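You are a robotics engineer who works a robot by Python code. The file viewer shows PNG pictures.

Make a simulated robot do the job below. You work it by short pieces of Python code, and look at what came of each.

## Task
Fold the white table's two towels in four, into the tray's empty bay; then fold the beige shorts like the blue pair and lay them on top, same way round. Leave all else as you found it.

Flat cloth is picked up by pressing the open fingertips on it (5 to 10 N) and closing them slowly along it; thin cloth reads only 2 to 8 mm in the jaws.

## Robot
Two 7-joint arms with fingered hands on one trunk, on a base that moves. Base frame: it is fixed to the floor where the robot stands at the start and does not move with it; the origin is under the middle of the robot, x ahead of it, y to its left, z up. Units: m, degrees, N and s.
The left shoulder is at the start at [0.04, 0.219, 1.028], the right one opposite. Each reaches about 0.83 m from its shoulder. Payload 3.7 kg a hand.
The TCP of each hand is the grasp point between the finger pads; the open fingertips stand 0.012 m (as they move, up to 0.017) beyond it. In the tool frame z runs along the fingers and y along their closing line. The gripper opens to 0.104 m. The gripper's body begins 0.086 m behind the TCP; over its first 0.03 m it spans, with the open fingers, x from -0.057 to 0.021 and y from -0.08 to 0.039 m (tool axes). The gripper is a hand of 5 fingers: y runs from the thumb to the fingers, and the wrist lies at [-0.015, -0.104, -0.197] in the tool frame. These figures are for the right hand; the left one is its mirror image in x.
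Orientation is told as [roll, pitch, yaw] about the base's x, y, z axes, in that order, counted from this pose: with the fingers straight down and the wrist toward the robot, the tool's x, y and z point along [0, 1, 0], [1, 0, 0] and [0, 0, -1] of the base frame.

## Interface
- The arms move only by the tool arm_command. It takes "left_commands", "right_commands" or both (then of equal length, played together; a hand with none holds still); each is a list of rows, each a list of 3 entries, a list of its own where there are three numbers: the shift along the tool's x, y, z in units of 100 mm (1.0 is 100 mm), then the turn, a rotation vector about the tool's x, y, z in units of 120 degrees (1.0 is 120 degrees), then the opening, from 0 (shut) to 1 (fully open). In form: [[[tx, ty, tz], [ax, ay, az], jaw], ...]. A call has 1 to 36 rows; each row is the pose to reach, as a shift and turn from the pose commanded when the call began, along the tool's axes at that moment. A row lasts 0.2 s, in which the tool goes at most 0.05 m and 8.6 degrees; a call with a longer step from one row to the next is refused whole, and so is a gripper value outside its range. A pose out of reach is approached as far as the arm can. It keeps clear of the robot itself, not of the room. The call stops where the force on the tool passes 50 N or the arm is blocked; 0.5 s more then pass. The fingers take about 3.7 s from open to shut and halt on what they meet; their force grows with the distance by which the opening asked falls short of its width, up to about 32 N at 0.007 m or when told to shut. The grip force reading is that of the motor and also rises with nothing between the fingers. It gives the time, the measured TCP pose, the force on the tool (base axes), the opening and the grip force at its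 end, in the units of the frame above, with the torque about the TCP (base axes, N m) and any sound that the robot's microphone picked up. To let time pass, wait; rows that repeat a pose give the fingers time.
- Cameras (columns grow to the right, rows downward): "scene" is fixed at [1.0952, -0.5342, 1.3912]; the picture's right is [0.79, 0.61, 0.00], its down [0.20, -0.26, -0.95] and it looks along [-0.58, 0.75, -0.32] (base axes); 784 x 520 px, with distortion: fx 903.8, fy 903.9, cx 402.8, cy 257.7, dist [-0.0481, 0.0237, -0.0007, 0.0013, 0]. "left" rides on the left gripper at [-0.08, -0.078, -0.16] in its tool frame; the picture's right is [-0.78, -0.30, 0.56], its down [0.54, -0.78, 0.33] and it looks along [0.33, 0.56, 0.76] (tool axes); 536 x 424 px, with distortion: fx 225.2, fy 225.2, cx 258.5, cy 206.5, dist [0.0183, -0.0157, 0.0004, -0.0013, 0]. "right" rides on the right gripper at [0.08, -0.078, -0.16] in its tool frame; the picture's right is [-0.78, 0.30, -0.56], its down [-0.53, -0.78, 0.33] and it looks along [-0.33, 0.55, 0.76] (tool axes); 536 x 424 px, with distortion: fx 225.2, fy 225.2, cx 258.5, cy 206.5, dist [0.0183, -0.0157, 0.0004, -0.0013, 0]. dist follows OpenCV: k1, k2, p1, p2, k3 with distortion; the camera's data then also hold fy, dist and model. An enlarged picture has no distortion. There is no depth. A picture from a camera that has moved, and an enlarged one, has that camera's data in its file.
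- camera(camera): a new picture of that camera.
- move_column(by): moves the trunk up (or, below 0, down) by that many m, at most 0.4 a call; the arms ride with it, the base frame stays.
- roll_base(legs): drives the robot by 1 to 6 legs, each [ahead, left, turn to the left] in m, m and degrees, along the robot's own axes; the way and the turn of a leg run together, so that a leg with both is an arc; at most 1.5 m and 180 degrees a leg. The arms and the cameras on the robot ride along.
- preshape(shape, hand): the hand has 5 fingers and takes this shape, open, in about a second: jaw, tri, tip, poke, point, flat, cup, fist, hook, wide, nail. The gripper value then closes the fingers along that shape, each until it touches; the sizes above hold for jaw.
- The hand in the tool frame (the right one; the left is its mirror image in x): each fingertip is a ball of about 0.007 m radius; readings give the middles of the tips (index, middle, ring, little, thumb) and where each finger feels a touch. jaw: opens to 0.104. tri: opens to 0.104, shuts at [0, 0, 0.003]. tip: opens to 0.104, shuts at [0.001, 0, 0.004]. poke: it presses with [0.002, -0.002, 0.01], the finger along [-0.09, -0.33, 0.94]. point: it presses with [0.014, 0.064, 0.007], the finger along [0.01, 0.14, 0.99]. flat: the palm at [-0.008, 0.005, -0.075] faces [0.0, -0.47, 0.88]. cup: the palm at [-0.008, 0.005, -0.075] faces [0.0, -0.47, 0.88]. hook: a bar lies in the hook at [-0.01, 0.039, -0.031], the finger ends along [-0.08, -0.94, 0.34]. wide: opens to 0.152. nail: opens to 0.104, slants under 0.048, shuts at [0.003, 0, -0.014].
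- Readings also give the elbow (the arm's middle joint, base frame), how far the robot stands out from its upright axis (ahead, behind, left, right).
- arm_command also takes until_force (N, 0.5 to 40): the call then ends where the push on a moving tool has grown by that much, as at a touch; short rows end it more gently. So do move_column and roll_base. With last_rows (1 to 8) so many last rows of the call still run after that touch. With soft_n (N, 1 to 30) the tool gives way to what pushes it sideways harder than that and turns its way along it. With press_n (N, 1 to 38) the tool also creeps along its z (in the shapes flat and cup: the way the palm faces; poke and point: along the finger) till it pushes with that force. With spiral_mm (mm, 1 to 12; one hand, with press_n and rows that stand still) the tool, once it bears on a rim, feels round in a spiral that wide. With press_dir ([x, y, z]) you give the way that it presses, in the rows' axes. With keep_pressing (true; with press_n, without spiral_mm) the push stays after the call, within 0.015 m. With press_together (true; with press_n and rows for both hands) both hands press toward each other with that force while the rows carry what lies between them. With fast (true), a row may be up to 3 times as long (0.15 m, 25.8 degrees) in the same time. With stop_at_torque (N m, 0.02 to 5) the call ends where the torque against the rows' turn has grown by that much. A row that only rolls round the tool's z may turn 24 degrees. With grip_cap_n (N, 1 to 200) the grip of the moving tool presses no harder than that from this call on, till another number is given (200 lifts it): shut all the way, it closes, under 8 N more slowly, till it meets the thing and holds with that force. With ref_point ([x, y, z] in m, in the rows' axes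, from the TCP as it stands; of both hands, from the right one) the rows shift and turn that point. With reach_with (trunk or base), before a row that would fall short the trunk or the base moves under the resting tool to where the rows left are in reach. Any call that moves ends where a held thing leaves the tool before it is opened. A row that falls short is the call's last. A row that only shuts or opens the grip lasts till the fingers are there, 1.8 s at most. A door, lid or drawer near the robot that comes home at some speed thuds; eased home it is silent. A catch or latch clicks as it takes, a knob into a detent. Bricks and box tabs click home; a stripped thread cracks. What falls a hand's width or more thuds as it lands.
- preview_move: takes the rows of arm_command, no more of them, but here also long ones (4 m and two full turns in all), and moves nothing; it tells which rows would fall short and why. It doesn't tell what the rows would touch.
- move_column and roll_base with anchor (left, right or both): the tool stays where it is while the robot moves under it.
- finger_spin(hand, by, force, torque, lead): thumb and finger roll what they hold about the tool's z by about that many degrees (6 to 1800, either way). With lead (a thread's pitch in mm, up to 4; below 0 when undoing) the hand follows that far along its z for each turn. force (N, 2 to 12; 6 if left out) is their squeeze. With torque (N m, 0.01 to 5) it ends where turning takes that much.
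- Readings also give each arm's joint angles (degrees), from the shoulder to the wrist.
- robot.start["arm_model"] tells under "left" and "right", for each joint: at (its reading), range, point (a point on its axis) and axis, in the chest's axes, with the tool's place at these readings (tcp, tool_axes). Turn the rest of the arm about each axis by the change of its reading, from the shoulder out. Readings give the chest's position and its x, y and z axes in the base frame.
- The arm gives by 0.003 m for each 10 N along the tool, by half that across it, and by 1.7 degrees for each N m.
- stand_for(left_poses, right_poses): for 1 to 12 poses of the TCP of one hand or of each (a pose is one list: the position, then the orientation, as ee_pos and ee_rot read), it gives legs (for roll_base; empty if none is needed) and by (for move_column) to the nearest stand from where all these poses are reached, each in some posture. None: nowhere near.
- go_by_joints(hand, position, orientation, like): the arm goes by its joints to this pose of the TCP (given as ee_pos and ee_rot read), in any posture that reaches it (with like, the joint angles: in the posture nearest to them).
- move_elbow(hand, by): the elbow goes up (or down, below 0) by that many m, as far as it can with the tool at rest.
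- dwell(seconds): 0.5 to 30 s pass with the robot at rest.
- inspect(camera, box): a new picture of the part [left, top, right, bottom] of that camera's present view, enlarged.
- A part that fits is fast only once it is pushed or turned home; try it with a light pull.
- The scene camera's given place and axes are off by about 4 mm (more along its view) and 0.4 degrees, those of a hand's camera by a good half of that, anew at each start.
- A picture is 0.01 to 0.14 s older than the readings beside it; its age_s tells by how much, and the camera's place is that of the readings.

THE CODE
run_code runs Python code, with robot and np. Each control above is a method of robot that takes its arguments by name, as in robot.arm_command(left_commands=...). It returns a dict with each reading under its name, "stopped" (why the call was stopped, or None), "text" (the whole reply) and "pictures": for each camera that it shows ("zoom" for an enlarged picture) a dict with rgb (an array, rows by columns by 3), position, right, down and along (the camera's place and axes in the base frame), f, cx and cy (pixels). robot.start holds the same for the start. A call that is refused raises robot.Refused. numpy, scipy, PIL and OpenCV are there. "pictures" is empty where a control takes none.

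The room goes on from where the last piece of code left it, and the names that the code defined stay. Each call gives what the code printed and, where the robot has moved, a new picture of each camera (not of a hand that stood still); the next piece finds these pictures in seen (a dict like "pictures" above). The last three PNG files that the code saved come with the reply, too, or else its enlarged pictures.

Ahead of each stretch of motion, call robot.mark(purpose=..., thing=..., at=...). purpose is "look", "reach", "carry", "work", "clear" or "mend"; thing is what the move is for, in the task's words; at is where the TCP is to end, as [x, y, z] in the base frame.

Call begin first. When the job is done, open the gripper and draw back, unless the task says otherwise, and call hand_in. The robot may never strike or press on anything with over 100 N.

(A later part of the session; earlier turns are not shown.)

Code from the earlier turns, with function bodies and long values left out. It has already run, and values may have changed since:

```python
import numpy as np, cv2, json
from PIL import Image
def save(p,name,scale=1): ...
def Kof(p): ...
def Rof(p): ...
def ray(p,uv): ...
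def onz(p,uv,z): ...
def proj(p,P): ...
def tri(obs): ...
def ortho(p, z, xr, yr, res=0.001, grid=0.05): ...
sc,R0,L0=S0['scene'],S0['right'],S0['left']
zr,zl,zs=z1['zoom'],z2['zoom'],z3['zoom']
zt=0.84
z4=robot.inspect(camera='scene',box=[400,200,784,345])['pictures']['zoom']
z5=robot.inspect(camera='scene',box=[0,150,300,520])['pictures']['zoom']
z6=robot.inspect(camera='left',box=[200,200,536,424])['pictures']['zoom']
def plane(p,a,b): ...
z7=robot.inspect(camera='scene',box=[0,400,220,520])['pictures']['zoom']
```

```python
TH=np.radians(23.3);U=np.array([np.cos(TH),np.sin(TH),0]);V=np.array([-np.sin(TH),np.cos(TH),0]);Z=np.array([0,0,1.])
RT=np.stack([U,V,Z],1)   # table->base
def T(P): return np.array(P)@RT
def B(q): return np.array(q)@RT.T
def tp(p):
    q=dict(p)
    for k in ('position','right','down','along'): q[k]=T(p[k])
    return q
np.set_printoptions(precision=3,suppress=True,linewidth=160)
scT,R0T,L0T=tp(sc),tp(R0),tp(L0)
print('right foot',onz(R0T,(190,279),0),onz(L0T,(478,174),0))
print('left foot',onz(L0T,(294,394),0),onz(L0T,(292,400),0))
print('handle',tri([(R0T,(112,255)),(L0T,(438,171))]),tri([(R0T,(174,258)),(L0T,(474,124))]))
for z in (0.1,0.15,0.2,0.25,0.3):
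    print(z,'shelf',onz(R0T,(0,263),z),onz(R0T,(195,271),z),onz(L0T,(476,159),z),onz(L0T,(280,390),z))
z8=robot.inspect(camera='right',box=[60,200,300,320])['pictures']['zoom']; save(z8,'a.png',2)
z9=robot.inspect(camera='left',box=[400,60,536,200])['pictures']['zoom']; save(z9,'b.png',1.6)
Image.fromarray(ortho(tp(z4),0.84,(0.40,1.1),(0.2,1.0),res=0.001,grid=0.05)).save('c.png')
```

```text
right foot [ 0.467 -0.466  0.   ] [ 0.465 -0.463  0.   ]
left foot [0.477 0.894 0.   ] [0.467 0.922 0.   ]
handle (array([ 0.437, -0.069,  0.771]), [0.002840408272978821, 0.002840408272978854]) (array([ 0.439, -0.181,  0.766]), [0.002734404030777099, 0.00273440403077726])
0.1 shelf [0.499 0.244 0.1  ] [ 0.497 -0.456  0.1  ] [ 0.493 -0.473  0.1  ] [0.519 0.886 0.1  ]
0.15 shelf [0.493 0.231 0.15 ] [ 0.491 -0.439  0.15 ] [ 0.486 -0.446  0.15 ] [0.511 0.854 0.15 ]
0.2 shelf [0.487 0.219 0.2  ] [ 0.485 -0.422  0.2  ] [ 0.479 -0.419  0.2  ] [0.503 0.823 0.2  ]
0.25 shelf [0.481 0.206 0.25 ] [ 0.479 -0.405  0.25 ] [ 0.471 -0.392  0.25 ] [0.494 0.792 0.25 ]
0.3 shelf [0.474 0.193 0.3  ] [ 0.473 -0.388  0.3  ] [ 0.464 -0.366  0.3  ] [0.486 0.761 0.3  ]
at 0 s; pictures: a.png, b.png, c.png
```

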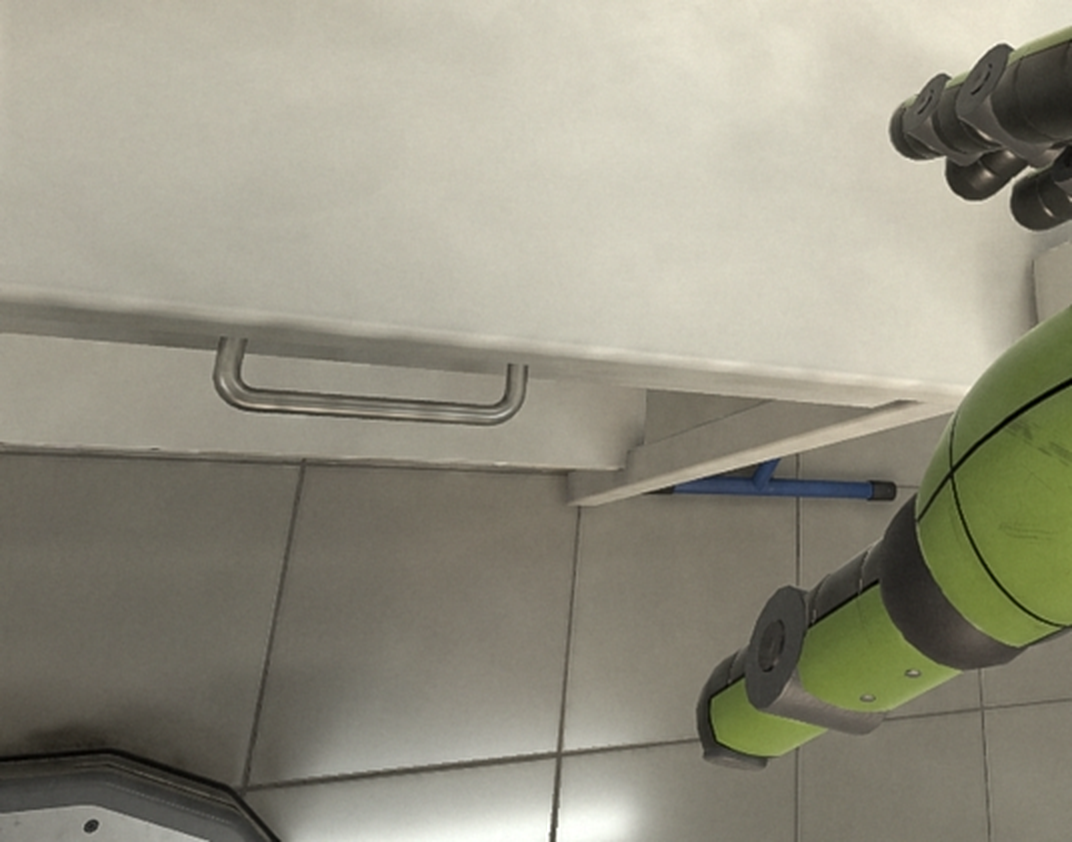

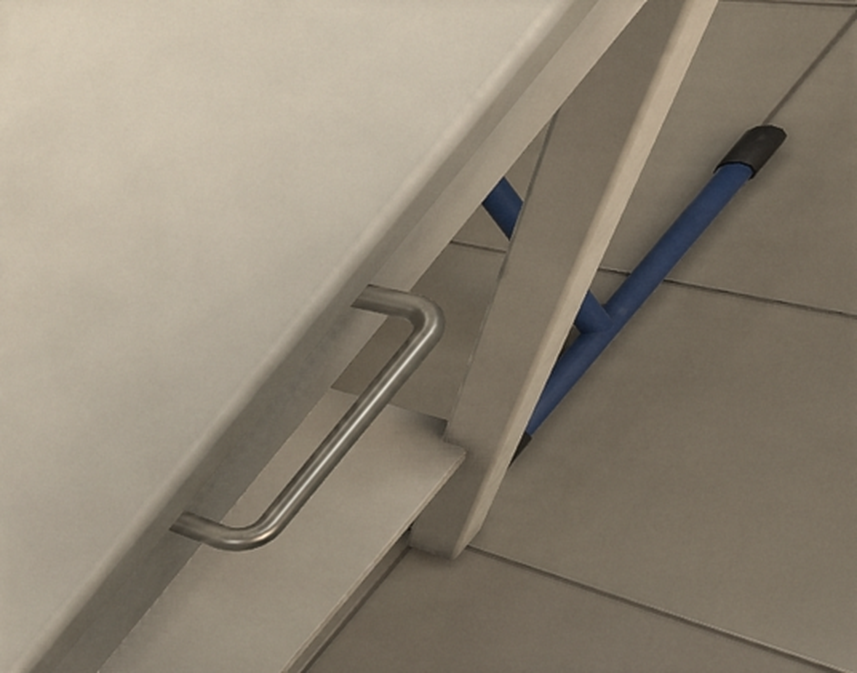

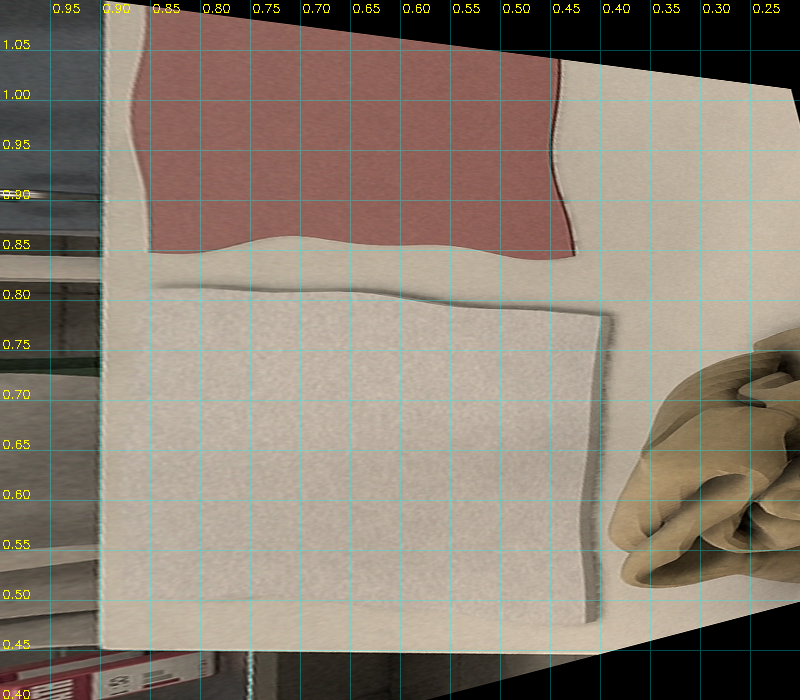

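```python
from scipy.spatial.transform import Rotation as Rot, Slerp
from scipy.optimize import least_squares
AM=robot.start['arm_model']
R_DOWN=np.array([[0,1,0],[1,0,0],[0,0,-1.]]).T
def rpy2R(r): return Rot.from_euler('xyz',r,degrees=True).as_matrix()@R_DOWN
def R2rpy(R): return Rot.from_matrix(R@R_DOWN.T).as_euler('xyz',degrees=True)
def fk(h,q,full=False):
    m=AM[h]; R=np.eye(3); t=np.zeros(3); pts=[]
    for i in range(7):
        a=np.array(m['axis'][i]);a=a/np.linalg.norm(a);p=np.array(m['point'][i])
        pts.append(R@p+t)
        Ri=Rot.from_rotvec(a*np.radians(q[i]-m['at'][i])).as_matrix()
        t=R@(p-Ri@p)+t; R=R@Ri
    P=R@np.array(m['tcp'])+t; RR=R@np.array(m['tool_axes']).T
    return (P,RR,pts) if full else (P,RR)
def ik(h,P,R,q0,w=2e-5):
    rg=np.array(AM[h]['range']); q0=np.clip(np.array(q0,float),rg[:,0]+2.1,rg[:,1]-2.1)
    def f(q):
        p,r=fk(h,q)
        return np.concatenate([p-P,0.2*Rot.from_matrix(r@R.T).as_rotvec(),w*(q-q0)])
    s=least_squares(f,q0,bounds=(rg[:,0]+2,rg[:,1]-2),x_scale=50,max_nfev=60)
    return s.x,np.linalg.norm(s.fun[:6])
for uv in [(110,190),(128,350)]:
    o,v=ray(sc,uv)
    for y in (0.1,0.13,0.15): print(uv,y,o+v*(y-o[1])/v[1])
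print(fk('left',AM['left']['at'],True)[2])
# table-frame orientation helper: yaw about z (table frame), pitch>0 = fingers lean toward tool y (forward), roll about tool y
def ori(yaw=0,pitch=0,roll=0):
    return Rot.from_euler('z',yaw,degrees=True).as_matrix()@Rot.from_euler('y',-pitch,degrees=True).as_matrix()@Rot.from_euler('x',roll,degrees=True).as_matrix()@R_DOWN
print(ori(0,30))
def pose(q,Rt): return list(B(q))+list(R2rpy(RT@Rt))
r=robot.stand_for(left_poses=[list(map(float,pose([0.78,0.83,0.85],ori())))],right_poses=[list(map(float,pose([0.77,0.43,0.85],ori())))])
print(r['text'])
```

```text
(110, 190) 0.1 [0.141 0.1   1.109]
(110, 190) 0.13 [0.096 0.13  1.096]
(110, 190) 0.15 [0.066 0.15  1.087]
(128, 350) 0.1 [0.142 0.1   0.892]
(128, 350) 0.13 [0.097 0.13  0.868]
(128, 350) 0.15 [0.067 0.15  0.852]
[array([0.04 , 0.149, 0.001]), array([0.04 , 0.217, 0.001]), array([0.019, 0.3  , 0.042]), array([-0.016,  0.491,  0.152]), array([0.058, 0.46 , 0.204]), array([0.211, 0.362, 0.286]), array([0.244, 0.361, 0.241])]
[[ 0.     0.866  0.5  ]
 [ 1.     0.     0.   ]
 [ 0.     0.5   -0.866]]
legs: [[0.0, 0.525, 0.0], [0.0, 0.0, 15.0]]
by: 0.0
at 0 s; pictures: scene
```

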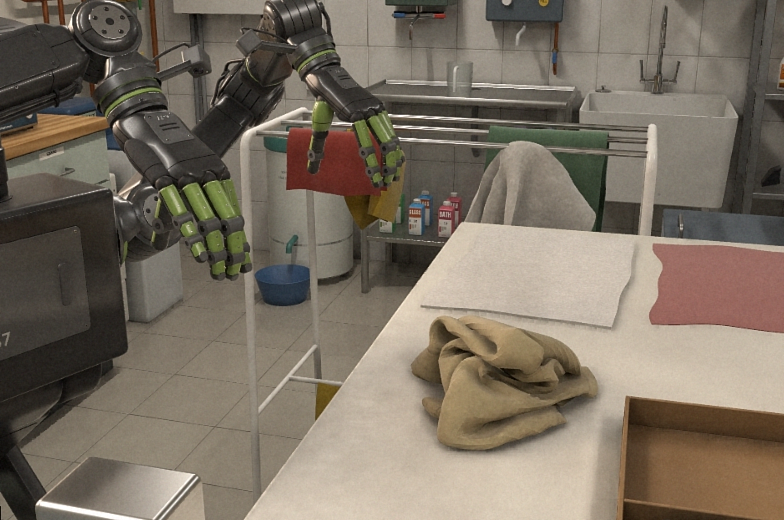

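```python
for z in (0.12,0.2):
    print(z)
    for p,uvs in ((L0,[(535,257),(490,271),(468,291),(456,330),(462,365),(485,400),(510,423)]),(R0,[(0,354),(40,337),(82,334),(113,346),(134,375),(141,405),(138,423)])):
        print([ (tuple(onz(p,uv,z)[:2].round(2).tolist()),round(float(np.hypot(*onz(p,uv,z)[:2])),2)) for uv in uvs])
zrT,zlT=tp(zr),tp(zl)
for zz in (0.89,0.895):
  print('rim',zz)
  print('scene',onz(scT,(627,396.5),zz),onz(scT,(624,499.5),zz))
  print('R',[onz(zrT,uv,zz) for uv in [(121,225),(433,382),(406,170)]],onz(R0T,(68.5,21),zz))
  print('L',[onz(zlT,uv,zz) for uv in [(176,405),(325,189),(132,163),(21,320)]])
print('bottom',onz(R0T,(69,40),0.84),onz(zrT,(415,399),0.84),onz(zlT,(192,421),0.84))
a=ortho(zrT,0.885,(0.75,1.2),(-0.55,-0.05),res=0.0006,grid=0.05)
Image.fromarray(a).save('a.png')
a=ortho(zlT,0.885,(0.75,1.2),(-0.4,0.15),res=0.0006,grid=0.05)
Image.fromarray(a).save('b.png')
```

```text
0.12
[((0.24, -0.12), 0.26), ((0.25, 0.02), 0.25), ((0.22, 0.11), 0.25), ((0.13, 0.23), 0.26), ((0.03, 0.27), 0.28), ((-0.07, 0.27), 0.28), ((-0.15, 0.25), 0.29)]
[((0.13, 0.24), 0.27), ((0.21, 0.17), 0.27), ((0.25, 0.06), 0.26), ((0.25, -0.06), 0.26), ((0.19, -0.18), 0.26), ((0.11, -0.26), 0.28), ((0.06, -0.28), 0.28)]
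0.2
[((0.24, -0.09), 0.25), ((0.25, 0.03), 0.25), ((0.22, 0.12), 0.25), ((0.13, 0.23), 0.26), ((0.04, 0.27), 0.28), ((-0.05, 0.27), 0.28), ((-0.12, 0.25), 0.28)]
[((0.15, 0.23), 0.27), ((0.22, 0.17), 0.27), ((0.26, 0.06), 0.27), ((0.26, -0.05), 0.26), ((0.2, -0.16), 0.25), ((0.12, -0.23), 0.26), ((0.08, -0.25), 0.26)]
rim 0.89
scene [0.812 0.071 0.89 ] [ 0.814 -0.149  0.89 ]
R [array([ 0.822, -0.149,  0.89 ]), array([ 0.816, -0.499,  0.89 ]), array([ 1.161, -0.502,  0.89 ])] [0.821 0.075 0.89 ]
L [array([0.816, 0.066, 0.89 ]), array([ 0.821, -0.159,  0.89 ]), array([ 1.146, -0.161,  0.89 ]), array([1.156, 0.063, 0.89 ])]
rim 0.895
scene [0.811 0.061 0.895] [ 0.814 -0.156  0.895]
R [array([ 0.816, -0.148,  0.895]), array([ 0.81 , -0.494,  0.895]), array([ 1.15 , -0.496,  0.895])] [0.814 0.074 0.895]
L [array([0.81 , 0.067, 0.895]), array([ 0.814, -0.155,  0.895]), array([ 1.136, -0.157,  0.895]), array([1.145, 0.064, 0.895])]
bottom [0.832 0.08  0.84 ] [ 0.836 -0.522  0.84 ] [0.845 0.061 0.84 ]
at 0 s; pictures: a.png, b.png
```

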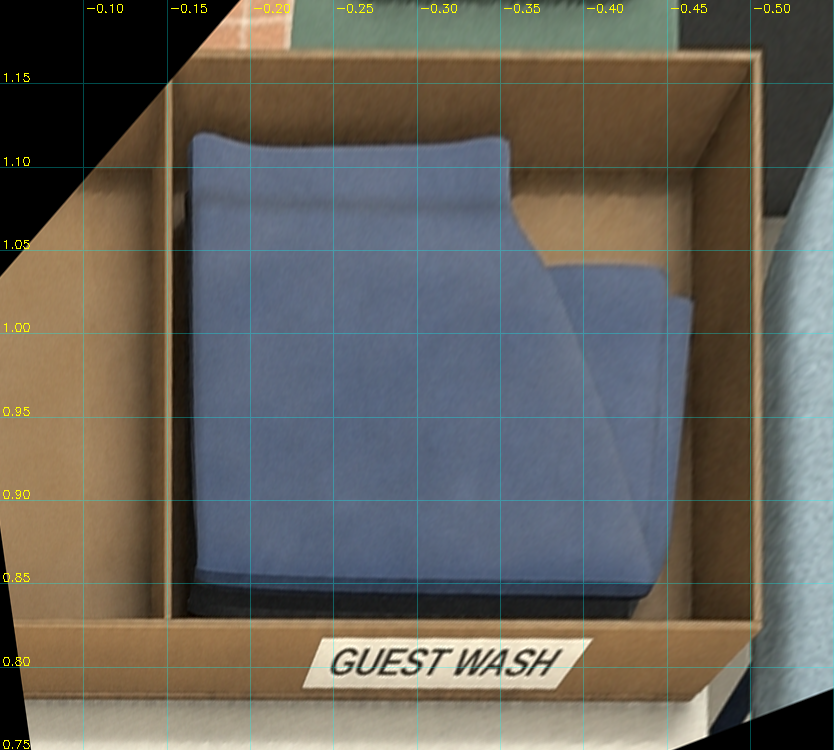

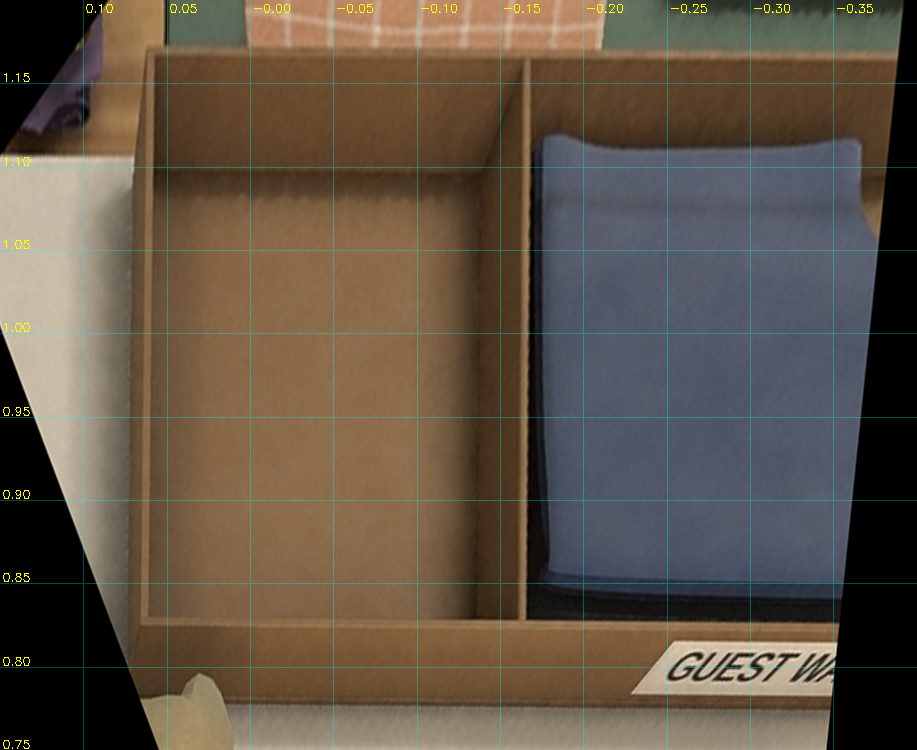

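```python
ST={'r':robot.start}
def upd(r):
    ST['r']=r
    if r.get('stopped'): print('STOPPED:',r['stopped'])
    return r
def cur(h):
    r=ST['r']; return T(r[h+'_ee_pos']), RT.T@rpy2R(r[h+'_ee_rot'])
def ypr(R):
    e=Rot.from_matrix(R@R_DOWN.T).as_euler('ZYX',degrees=True); return np.array([e[0],-e[1],e[2]])
def basepose():
    x,y,hd=ST['r']['robot x, y, heading']; q=T([x,y,0]); return np.array([q[0],q[1],hd-np.degrees(TH)])
def show(hs=('left','right')):
    r=ST['r']
    print('t',r['time'],'base',basepose(),'chest z',r['chest position'][2],'out',r['stands out'])
    for h in hs:
        p,R=cur(h)
        print(h,'p',p.round(4),'ypr',ypr(R).round(1),'open',r[h+'_opening'],'gf',r[h+'_finger_force'],'F',T(r[h+'_wrist_force']).round(1),'elbow',T(r[h+'_elbow']),'q',r[h+'_joint angles'])
def mark(purpose,thing,q): robot.mark(purpose=purpose,thing=thing,at=[float(a) for a in B(q).round(3)])
mark('reach','white towel',[0.65,0.62,1.0])
upd(robot.move_column(by=0.13))
r=upd(robot.roll_base(legs=[[0.0,0.12,23.3],[0.155,0.385,0]]))
print(r['text']); show()
```

```text
time: 6.0
left_ee_pos: [0.1169, 0.9822, 1.243]
left_ee_rot: [-0.2, 0.4, 22.8]
left_wrist_force: [-0.3, 0.6, -0.5]
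left_wrist_torque: [-0.08, -0.06, -0.02]
left_opening: 0.1036
left_finger_force: 0.0
left_shape: jaw
left_fingertips: [[-0.0059, 0.0584, 0.0027], [0.0104, 0.0584, 0.0045], [0.0283, 0.0603, -0.0001], [0.0435, 0.0576, -0.0189], [-0.0003, -0.0588, 0.0017]]
left_joint angles: [26.9, 119.7, 16.6, 115.2, 119.0, -82.2, 29.7]
left_elbow: [-0.2442, 0.9812, 1.3111]
right_ee_pos: [0.3542, 0.713, 1.2424]
right_ee_rot: [-0.2, 0.2, 23.5]
right_wrist_force: [0.3, 0.0, 0.2]
right_wrist_torque: [-0.01, 0.04, 0.02]
right_opening: 0.1037
right_finger_force: 0.0
right_shape: jaw
right_fingertips: [[0.0061, 0.0572, 0.003], [-0.011, 0.0588, 0.0039], [-0.0277, 0.0584, 0.001], [-0.0427, 0.0572, -0.0192], [-0.0007, -0.059, 0.0014]]
right_joint angles: [130.0, 16.4, -83.4, 92.9, -86.6, 97.2, -103.3]
right_elbow: [0.3328, 0.3792, 1.3588]
trunk travel left (down, up): [-0.395, 0.076]
robot x, y, heading: [-0.0352, 0.5361, 23.4]
stands out: [0.5, 0.35, 0.58, 0.35]
chest position: [-0.0351, 0.5409, 1.1574]
chest axes: [[0.9186, 0.3952, -0.0019], [-0.3952, 0.9186, -0.0044], [0.0, 0.0048, 1.0]]
t 6.0 base [0.18  0.506 0.1  ] chest z 1.1574 out [0.5, 0.35, 0.58, 0.35]
left p [0.496 0.856 1.243] ypr [-0.5 -0.4 -0.2] open 0.1036 gf 0.0 F [-0.   0.7 -0.5] elbow [0.164 0.998 1.311] q [26.9, 119.7, 16.6, 115.2, 119.0, -82.2, 29.7]
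right p [0.607 0.515 1.242] ypr [ 0.2 -0.2 -0.2] open 0.1037 gf 0.0 F [ 0.3 -0.1  0.2] elbow [0.456 0.217 1.359] q [130.0, 16.4, -83.4, 92.9, -86.6, 97.2, -103.3]
at 6 s; pictures: scene, right, left
```

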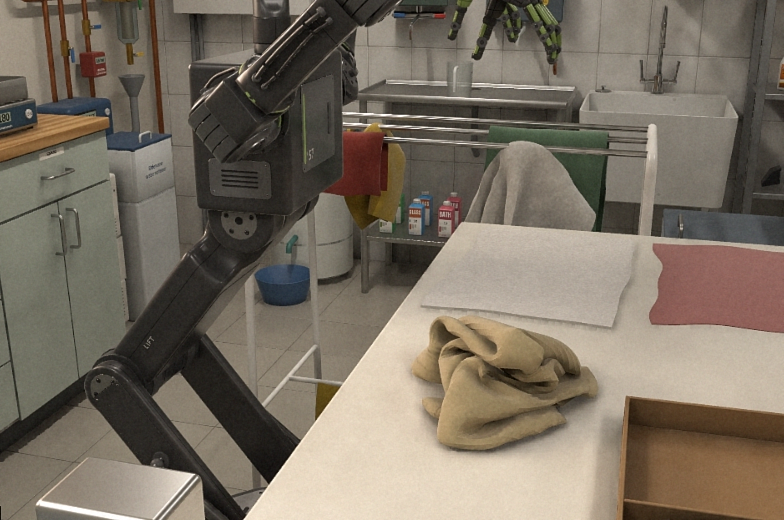

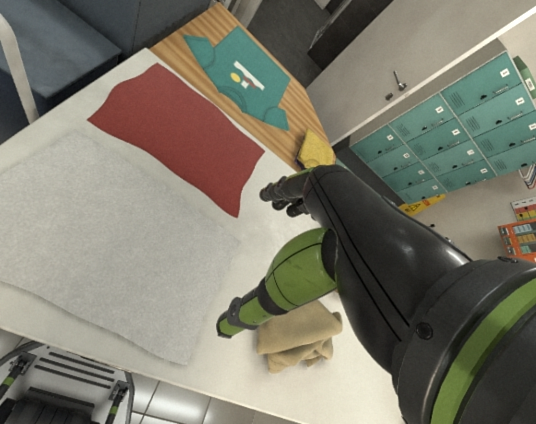

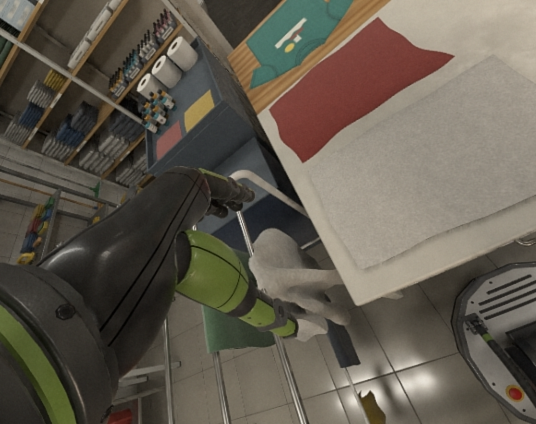

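```python
def ST3(): return {k:tp(v) for k,v in seen.items()}
P1=ST3()
s,Rr,Ll=P1['scene'],P1['right'],P1['left']
print(tri([(s,(652.5,243.5)),(Rr,(87.5,119.5)),(Ll,(302.5,162.5))]))
print(tri([(s,(651,323.5)),(Rr,(237,217.5)),(Ll,(455,55.5))]))
print(tri([(Rr,(158,63)),(Ll,(270,107))]))
print(tri([(Rr,(264.5,152)),(Ll,(379,17))]))
print(tri([(s,(461,223)),(Ll,(356,305.5))]))
def enh(im,lo=1,hi=99):
    g=im.astype(float); m=g.sum(2)>30
    a,b=np.percentile(g[m],lo),np.percentile(g[m],hi)
    return np.clip((g-a)/(b-a)*255,0,255).astype(np.uint8)
for n,p in (('a',Rr),('b',Ll)):
    Image.fromarray(enh(ortho(p,0.852,(0.40,1.22),(0.05,1.0),res=0.001,grid=0.05),15,99.5)).save(n+'.png')
```

```text
(array([0.852, 0.826, 0.852]), [0.007309428862934714, 0.005309248620864203, 0.004715071990119187])
(array([0.846, 0.401, 0.855]), [0.0046037339371307225, 0.006946351798363096, 0.005410857517347164])
(array([1.104, 0.815, 0.896]), [0.0005383276281439213, 0.0005383276281436845])
(array([1.098, 0.423, 0.892]), [0.0022910524926532923, 0.002291052492653416])
(array([0.456, 0.887, 0.842]), [0.0029526832304546083, 0.002952683230454715])
at 6 s; pictures: a.png, b.png
```

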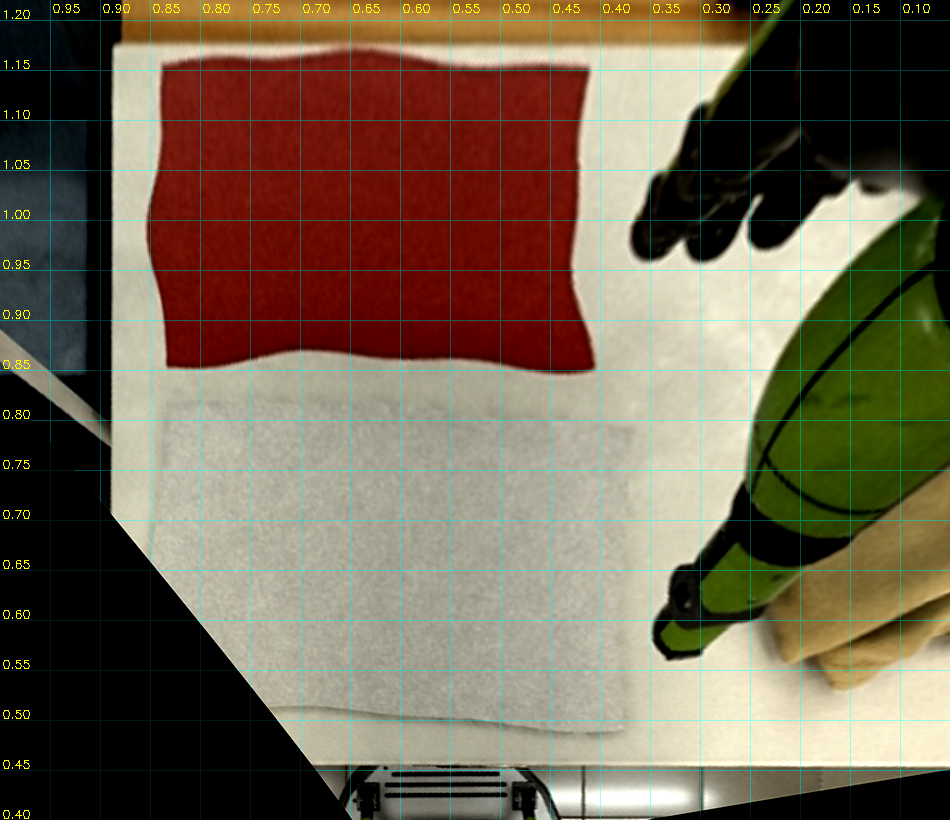

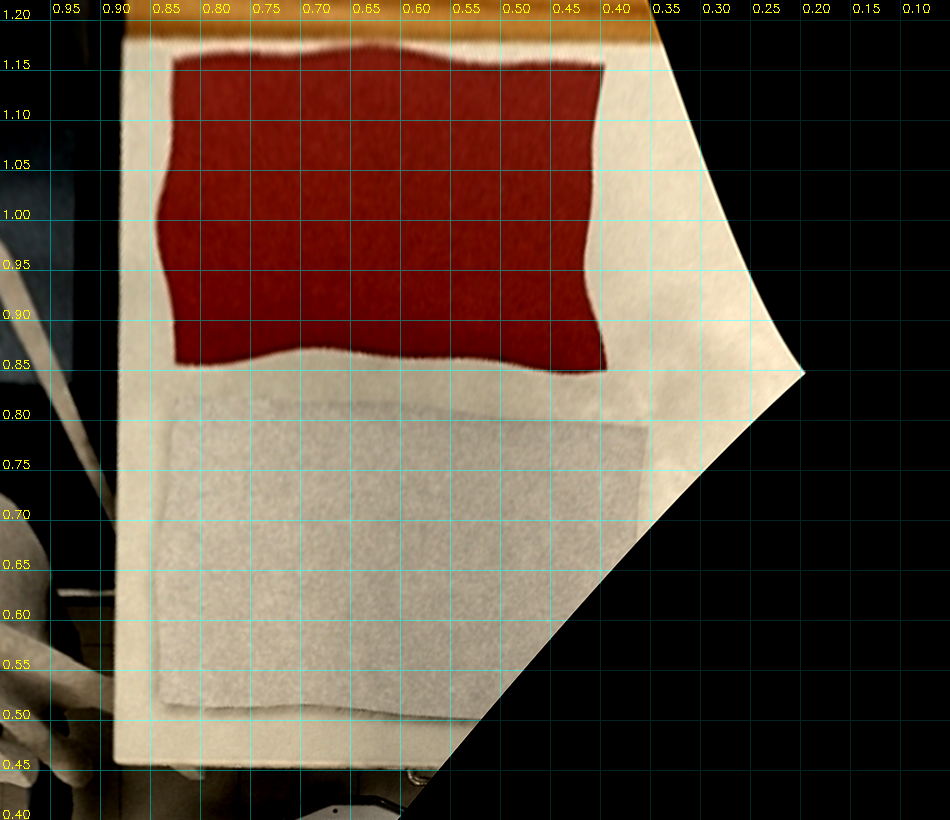

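```python
from scipy.interpolate import PchipInterpolator
JAW={'left':1.0,'right':1.0}
def W(p,yaw=0,pitch=0,roll=0,jaw=None): return (np.array(p,float),ori(yaw,pitch,roll),jaw)
def plan(paths,vmax=0.04,wmax=7.0,ease=True,n=None,starts=None):
    """paths: {hand:[(p,R,jaw),...]} equal numbers of waypoints; returns {hand:[(p,R,jaw)]} per row"""
    full={}
    for h,w in paths.items():
        p,R=cur(h) if starts is None else starts[h]
        j=JAW[h]; L=[(p,R,j)]
        for a in w:
            j=j if a[2] is None else a[2]; L.append((a[0],a[1],j))
        full[h]=L
    m=len(next(iter(full.values())))
    seg=[max(max(np.linalg.norm(L[i+1][0]-L[i][0])/vmax,np.degrees(Rot.from_matrix(L[i+1][1]@L[i][1].T).magnitude())/wmax) for L in full.values()) for i in range(m-1)]
    seg=np.maximum(seg,0.3); tk=np.concatenate([[0],np.cumsum(seg)])
    N=n or max(1,int(np.ceil(tk[-1]*(1.15 if ease else 1))))
    while True:
        s=np.arange(1,N+1)/N
        if ease and N>3:
            vv=np.minimum(1,np.minimum((np.arange(N)+1)/2.5,(N-np.arange(N))/2.5)); s=np.cumsum(vv)/vv.sum()
        ts=np.clip(s*tk[-1],0,tk[-1]); out={}; ok=True
        for h,L in full.items():
            pp=PchipInterpolator(tk,np.array([a[0] for a in L]))(ts) if m>2 else np.array([L[0][0]+(L[1][0]-L[0][0])*x for x in s])
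            rr=Slerp(tk,Rot.from_matrix([a[1] for a in L]))(ts).as_matrix()
            jj=np.interp(ts,tk,[a[2] for a in L])
            out[h]=list(zip(pp,rr,jj))
            prev=L[0]
            for a in out[h]:
                if np.linalg.norm(a[0]-prev[0])>0.048 or np.degrees(Rot.from_matrix(a[1]@prev[1].T).magnitude())>8.3: ok=False
                prev=a
        if ok: return out
        N+=1
def torows(h,L):
    p0,R0_=cur(h)
    return [[[float(x) for x in R0_.T@(p-p0)*10],[float(x) for x in Rot.from_matrix(R0_.T@R).as_rotvec(degrees=True)/120],float(np.clip(j,0,1))] for p,R,j in L]
def run(rows,**kw):
    N=len(next(iter(rows.values())))
    for k in range(0,N,36):
        a={h+'_commands':torows(h,L[k:k+36]) for h,L in rows.items()}
        r=upd(robot.arm_command(**a,**kw))
        for h,L in rows.items(): JAW[h]=float(L[k:k+36][-1][2])
        if r.get('stopped'): break
    return r
def prev(rows):
    a={h+'_commands':torows(h,L if len(L)<=36 else [L[int(i)] for i in np.linspace(0,len(L)-1,36)]) for h,L in rows.items()}
    r=robot.preview_move(**a); print(len(next(iter(rows.values()))),'rows;',r['text']); return r
def chest():
    r=ST['r']; return T(r['chest position']),RT.T@np.array(r['chest axes']).T
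def iktrace(h,L,q=None,base=None,zc=None,verbose=True):
    c,Rc=chest()
    if base is not None: c=np.array([base[0],base[1],zc or c[2]]);Rc=Rot.from_euler('z',base[2],degrees=True).as_matrix()
    q=ST['r'][h+'_joint angles'] if q is None else q
    for a in L:
        q,e=ik(h,Rc.T@(a[0]-c),Rc.T@a[1],q)
        if verbose: print(h,a[0],ypr(a[1]).round(),'err %.3f'%e,q.round(),'elb',(Rc@fk(h,q,True)[2][3]+c).round(2))
    return q
pl=np.array([0.667,0.792,0.89]);pr=np.array([0.644,0.420,0.89])
rows=plan({'left':[W(pl+[0,0,0.07],-3.5,jaw=0.68),W(pl,-3.5)],'right':[W(pr+[0,0,0.07],-3.5,jaw=0.68),W(pr,-3.5)]})
prev(rows)
for h in rows: iktrace(h,rows[h][2::3]+[rows[h][-1]])
```

```text
12 rows; every row is in reach
left fingertips at the last pose, as now bent (base frame): [[0.355, 1.003, 0.889], [0.351, 1.02, 0.888], [0.346, 1.036, 0.892], [0.338, 1.049, 0.911], [0.243, 0.969, 0.889]]
right fingertips at the last pose, as now bent (base frame): [[0.477, 0.664, 0.888], [0.484, 0.648, 0.887], [0.489, 0.632, 0.891], [0.492, 0.617, 0.91], [0.369, 0.619, 0.889]]
left [0.568 0.829 1.178] [-1. -0. -0.] err 0.000 [  9. 123.  18. 118. 111. -65.  35.] elb [0.21 0.99 1.33]
left [0.637 0.803 1.081] [-2. -0. -0.] err 0.000 [-15. 128.  20. 118.  96. -45.  47.] elb [0.29 0.97 1.35]
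left [0.667 0.792 0.975] [-3. -0. -0.] err 0.000 [-36. 129.  23. 117.  72. -36.  65.] elb [0.36 0.97 1.31]
left [0.667 0.792 0.89 ] [-4. -0.  0.] err 0.000 [-54. 126.  29. 116.  50. -36.  79.] elb [0.39 0.98 1.26]
left [0.667 0.792 0.89 ] [-4. -0.  0.] err 0.000 [-54. 126.  29. 116.  50. -36.  79.] elb [0.39 0.98 1.26]
right [0.623 0.475 1.178] [-1. -0. -0.] err 0.000 [ 124.   24.  -87.  104.  -92.   92. -100.] elb [0.47 0.18 1.33]
right [0.638 0.436 1.081] [-2. -0. -0.] err 0.000 [ 115.   32.  -94.  115. -104.   86.  -94.] elb [0.47 0.14 1.28]
right [0.644 0.42  0.975] [-3. -0. -0.] err 0.000 [ 104.   34. -103.  120. -120.   80.  -86.] elb [0.49 0.13 1.22]
right [0.644 0.42  0.89 ] [-4. -0.  0.] err 0.000 [  94.   33. -109.  118. -133.   76.  -80.] elb [0.5  0.13 1.17]
right [0.644 0.42  0.89 ] [-4. -0.  0.] err 0.000 [  94.   33. -109.  118. -133.   76.  -80.] elb [0.5  0.13 1.17]
at 6 s; pictures: scene
```

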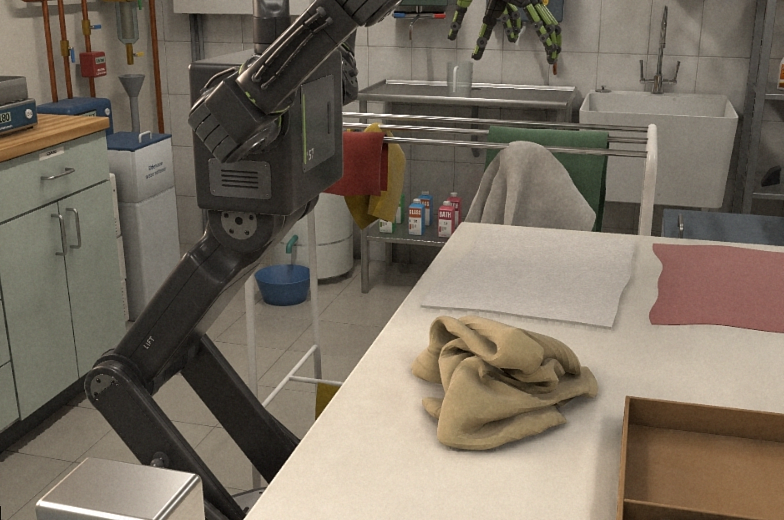

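```python
mark('reach','white towel',pr)
r=run(rows); show(); print(r['left_fingertips'],r['right_fingertips'])
```

```text
t 9.5 base [0.181 0.507 0.   ] chest z 1.1574 out [0.56, 0.35, 0.54, 0.44]
left p [0.666 0.79  0.891] ypr [-3.5  0.1  0.3] open 0.0701 gf 0.0 F [-0.5  0.6 -0.3] elbow [0.391 0.966 1.273] q [-51.2, 128.9, 24.1, 116.0, 48.8, -33.2, 83.4]
right p [0.642 0.419 0.891] ypr [-3.2 -0.   0.1] open 0.0716 gf 0.0 F [ 0.1 -0.2  0.4] elbow [0.496 0.131 1.174] q [94.8, 32.7, -109.3, 118.8, -133.0, 76.4, -80.2]
[[-0.0058, 0.0421, 0.0043], [0.0103, 0.0429, 0.0046], [0.027, 0.0429, -0.0004], [0.0428, 0.0449, -0.0133], [0.0001, -0.0429, 0.0032]] [[0.006, 0.0425, 0.0039], [-0.0101, 0.0424, 0.0043], [-0.0273, 0.0431, -0.0001], [-0.0431, 0.0453, -0.013], [0.0001, -0.0428, 0.0038]]
at 10 s; pictures: scene, right, left
```

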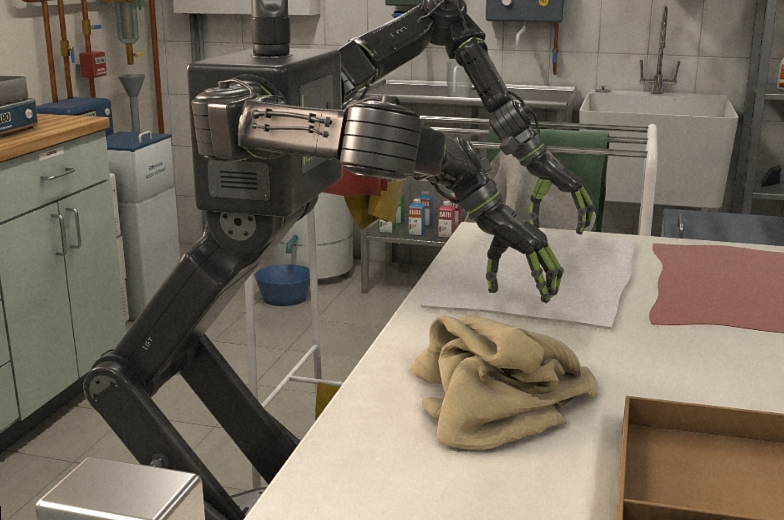

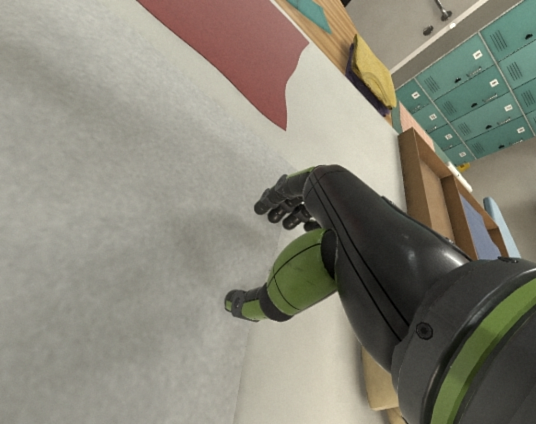

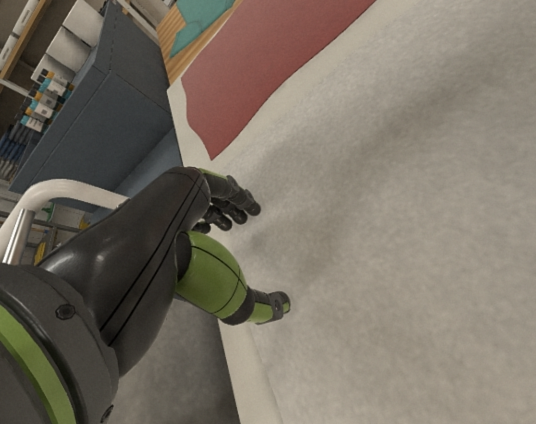

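```python
P2=ST3()
print(tri([(P2['right'],(286,130.5)),(Rr,(237,217.5))]),tri([(P2['left'],(212,160.5)),(Ll,(302.5,162.5))]))
print(tri([(P2['right'],(308.5,42.5)),(Rr,(264.5,152))]),tri([(P2['left'],(182,75.5)),(Ll,(270,107))]))
def hold(hs,n,jaws=None,dp=None):
    out={}
    for h in hs:
        p,R=cur(h)
        out[h]=[(p+(0 if dp is None else np.array(dp[h] if isinstance(dp,dict) else dp)*(i+1)/n),R,JAW[h] if jaws is None else jaws[i]) for i in range(n)]
    return out
mark('work','white towel',[0.644,0.42,0.865])
rows={'left':[(np.array([0.667,0.792,z]),ori(-3.5),0.68) for z in [0.882,0.877]+[0.877]*6],'right':[(np.array([0.644,0.420,z]),ori(-3.5),0.68) for z in [0.882,0.877]+[0.877]*6]}
r=run(rows,press_n=7); show(); print(r['text'])
```

```text
(array([0.85 , 0.406, 0.856]), [0.0012085653932272533, 0.0012085653932273688]) (array([0.848, 0.825, 0.861]), [0.0022770324704662476, 0.0022770324704664974])
(array([1.139, 0.413, 0.859]), [0.0007947712788869103, 0.0007947712788868234]) (array([1.149, 0.821, 0.861]), [0.004374562747028729, 0.004374562747028394])
t 11.6 base [0.181 0.507 0.   ] chest z 1.1574 out [0.56, 0.35, 0.54, 0.44]
left p [0.668 0.791 0.874] ypr [-3.5  0.1 -0.2] open 0.0616 gf 1.8 F [-0.5  0.2  7.2] elbow [0.398 0.967 1.259] q [-55.5, 128.5, 25.8, 114.2, 45.4, -32.4, 85.3]
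right p [0.645 0.42  0.873] ypr [-3.7  0.2  0.2] open 0.0709 gf 0.1 F [0.5 0.6 7.2] elbow [0.499 0.135 1.163] q [92.4, 31.7, -110.3, 116.9, -135.6, 75.5, -79.1]
time: 11.6
left_ee_pos: [0.3004, 0.9907, 0.874]
left_ee_rot: [-0.2, -0.1, 19.8]
left_wrist_force: [-0.5, 0.0, 7.2]
left_mean force: [-1.14, -0.09, 7.6]
left_wrist_torque: [-0.07, 0.04, 0.0]
left_opening: 0.0616
left_finger_force: 1.8
left_shape: jaw
left_fingertips: [[-0.0048, 0.0379, 0.0038], [0.0111, 0.0366, 0.0036], [0.027, 0.033, -0.0003], [0.0422, 0.0336, -0.0128], [0.0002, -0.0372, 0.0031]]
left_joint angles: [-55.5, 128.5, 25.8, 114.2, 45.4, -32.4, 85.3]
left_elbow: [-0.017, 1.0451, 1.2592]
right_ee_pos: [0.4265, 0.641, 0.8733]
right_ee_rot: [0.2, -0.2, 19.6]
right_wrist_force: [0.2, 0.7, 7.2]
right_mean force: [0.31, 0.37, 6.75]
right_wrist_torque: [-0.02, 0.0, 0.02]
right_opening: 0.0709
right_finger_force: 0.1
right_shape: jaw
right_fingertips: [[0.006, 0.0425, 0.0039], [-0.0106, 0.0416, 0.004], [-0.0273, 0.0431, -0.0001], [-0.0431, 0.0453, -0.013], [-0.0008, -0.0437, 0.0032]]
right_joint angles: [92.4, 31.7, -110.3, 116.9, -135.6, 75.5, -79.1]
right_elbow: [0.405, 0.3211, 1.1629]
left joints allow a turn about the tool's z of: [100.0, -70.0]
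right joints allow a turn about the tool's z of: [290.0, -60.0]
trunk travel left (down, up): [-0.395, 0.076]
robot x, y, heading: [-0.0347, 0.5373, 23.3]
stands out: [0.56, 0.35, 0.54, 0.44]
chest position: [-0.0346, 0.5357, 1.1574]
chest axes: [[0.9186, 0.3952, -0.0006], [-0.3952, 0.9186, -0.0006], [0.0004, 0.0008, 1.0]]
at 12 s; pictures: scene, right, left
```

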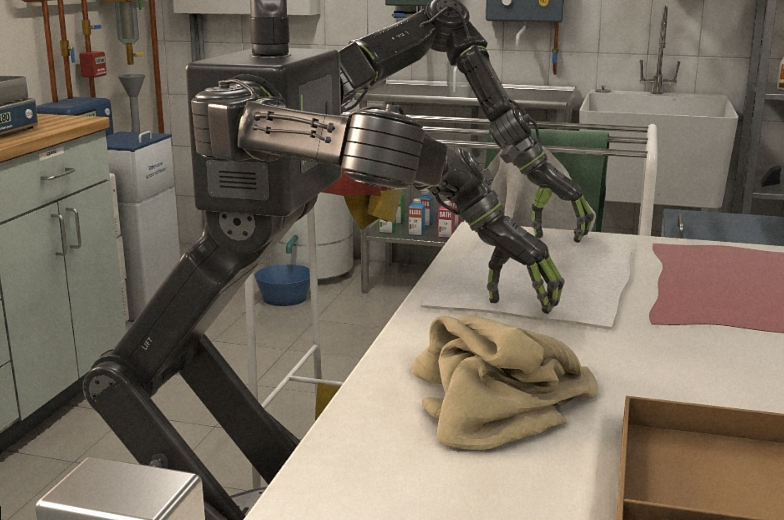

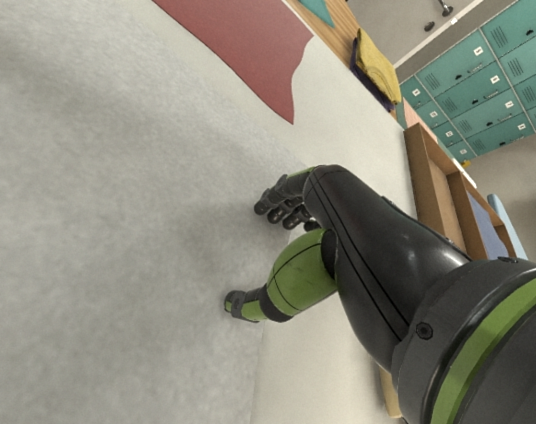

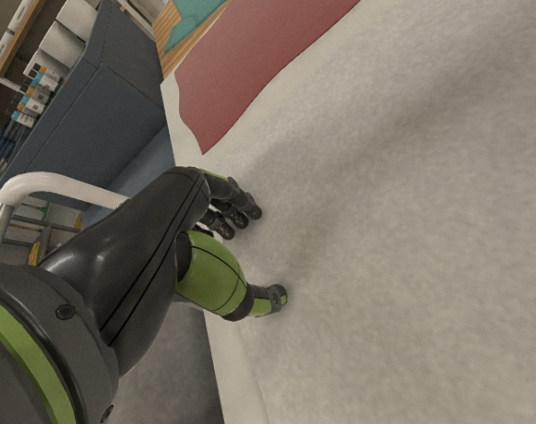

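```python
def closing(hs,j0,step=0.05,tail=3):
    out={}
    for h in hs:
        p,R=cur(h); j=j0[h] if isinstance(j0,dict) else j0
        n=int(np.ceil(max(j0.values() if isinstance(j0,dict) else [j0])/step))
        js=list(np.linspace(j,0,n+1)[1:])
        js=[a if a>0.12 else 0 for a in js]
        out[h]=[(p,R,a) for a in js]+[(p,R,0)]*tail
    return out
r=run(closing(('left','right'),{'left':0.59,'right':0.68},step=0.07,tail=1),press_n=7); show(); print(r['left_fingertips'],r['right_fingertips'])
print([l for l in r['text'].split('\n') if 'touch' in l or 'feel' in l])
save(robot.inspect(camera='scene',box=[410,190,660,340])['pictures']['zoom'],'a.png')
```

```text
STOPPED: stopped in row 3 (left hand): the held thing left the tool; the commanded pose is now the measured one
t 14.0 base [0.181 0.507 0.   ] chest z 1.1575 out [0.56, 0.35, 0.54, 0.44]
left p [0.67  0.791 0.875] ypr [-3.5  0.2 -0.2] open 0.0564 gf 0.0 F [-0.4 -0.   5.9] elbow [0.398 0.967 1.259] q [-55.5, 128.5, 25.9, 114.1, 45.4, -32.3, 85.3]
right p [0.646 0.42  0.874] ypr [-3.8  0.3  0.2] open 0.0562 gf 0.2 F [ 1.  -0.3  2.3] elbow [0.499 0.135 1.163] q [92.5, 31.7, -110.2, 116.9, -135.7, 75.5, -79.1]
[[-0.0056, 0.0341, 0.0059], [0.0115, 0.031, 0.0052], [0.0274, 0.0301, 0.0006], [0.0433, 0.0313, -0.0111], [0.0003, -0.0407, 0.0031]] [[0.0056, 0.0346, 0.0038], [-0.0104, 0.0343, 0.0044], [-0.0275, 0.0324, -0.0002], [-0.0427, 0.0342, -0.0129], [-0.0002, -0.0387, 0.0028]]
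[]
at 14 s; pictures: scene, right, left, a.png
```

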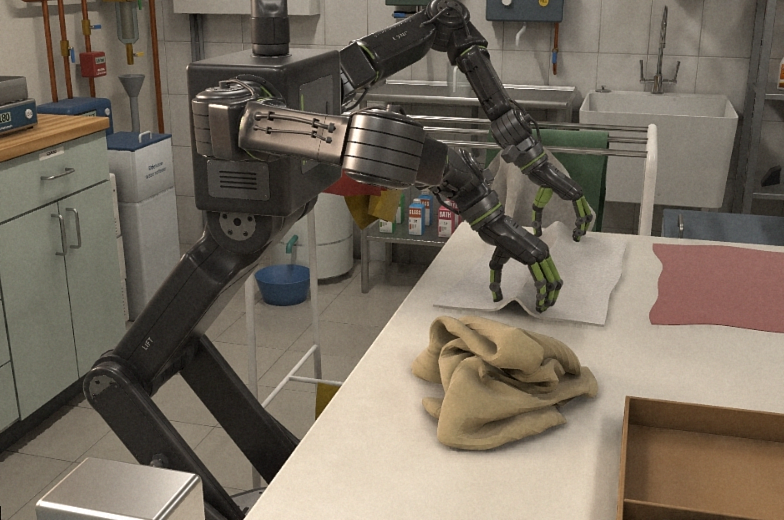

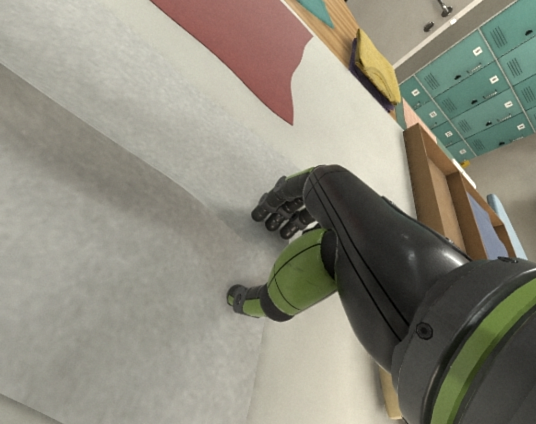

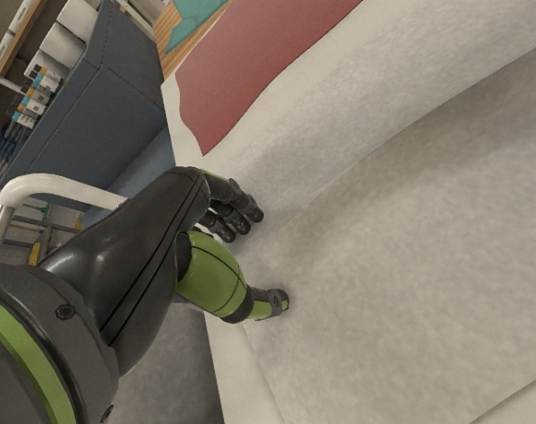

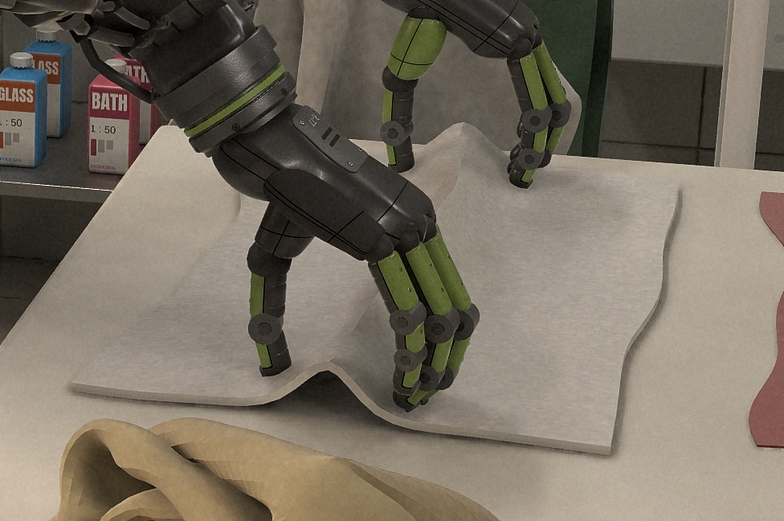

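```python
JAW.update(left=0.54,right=0.54)
r=run(hold(('left','right'),3,jaws=[0,0,0]),press_n=7); show(); print(r['left_fingertips'],r['right_fingertips'])
print([l for l in r['text'].split('\n') if 'touch' in l or 'feel' in l])
save(robot.inspect(camera='scene',box=[410,190,660,340])['pictures']['zoom'],'a.png')
```

```text
t 19.8 base [0.181 0.507 0.   ] chest z 1.1575 out [0.56, 0.35, 0.54, 0.44]
left p [0.67  0.791 0.874] ypr [-3.4  0.2 -0.3] open 0.0435 gf 0.1 F [ 0.8 -0.4  6.5] elbow [0.399 0.966 1.259] q [-55.6, 128.7, 26.0, 114.0, 45.5, -32.3, 85.3]
right p [0.647 0.422 0.874] ypr [-3.7  0.5  0.4] open 0.0046 gf 33.0 F [0.7 0.8 7.2] elbow [0.499 0.135 1.163] q [92.3, 31.7, -110.1, 116.9, -136.0, 75.4, -79.0]
[[-0.0062, 0.0287, 0.0043], [0.0106, 0.0288, 0.0036], [0.027, 0.0281, 0.0001], [0.0433, 0.0313, -0.0111], [-0.0005, -0.0301, 0.0028]] [[0.0055, 0.0153, 0.0049], [-0.0125, 0.0095, 0.004], [-0.0279, 0.0037, 0.001], [-0.0419, 0.0064, -0.0134], [0.0031, -0.0009, -0.0007]]
[]
at 20 s; pictures: scene, right, left, a.png
```

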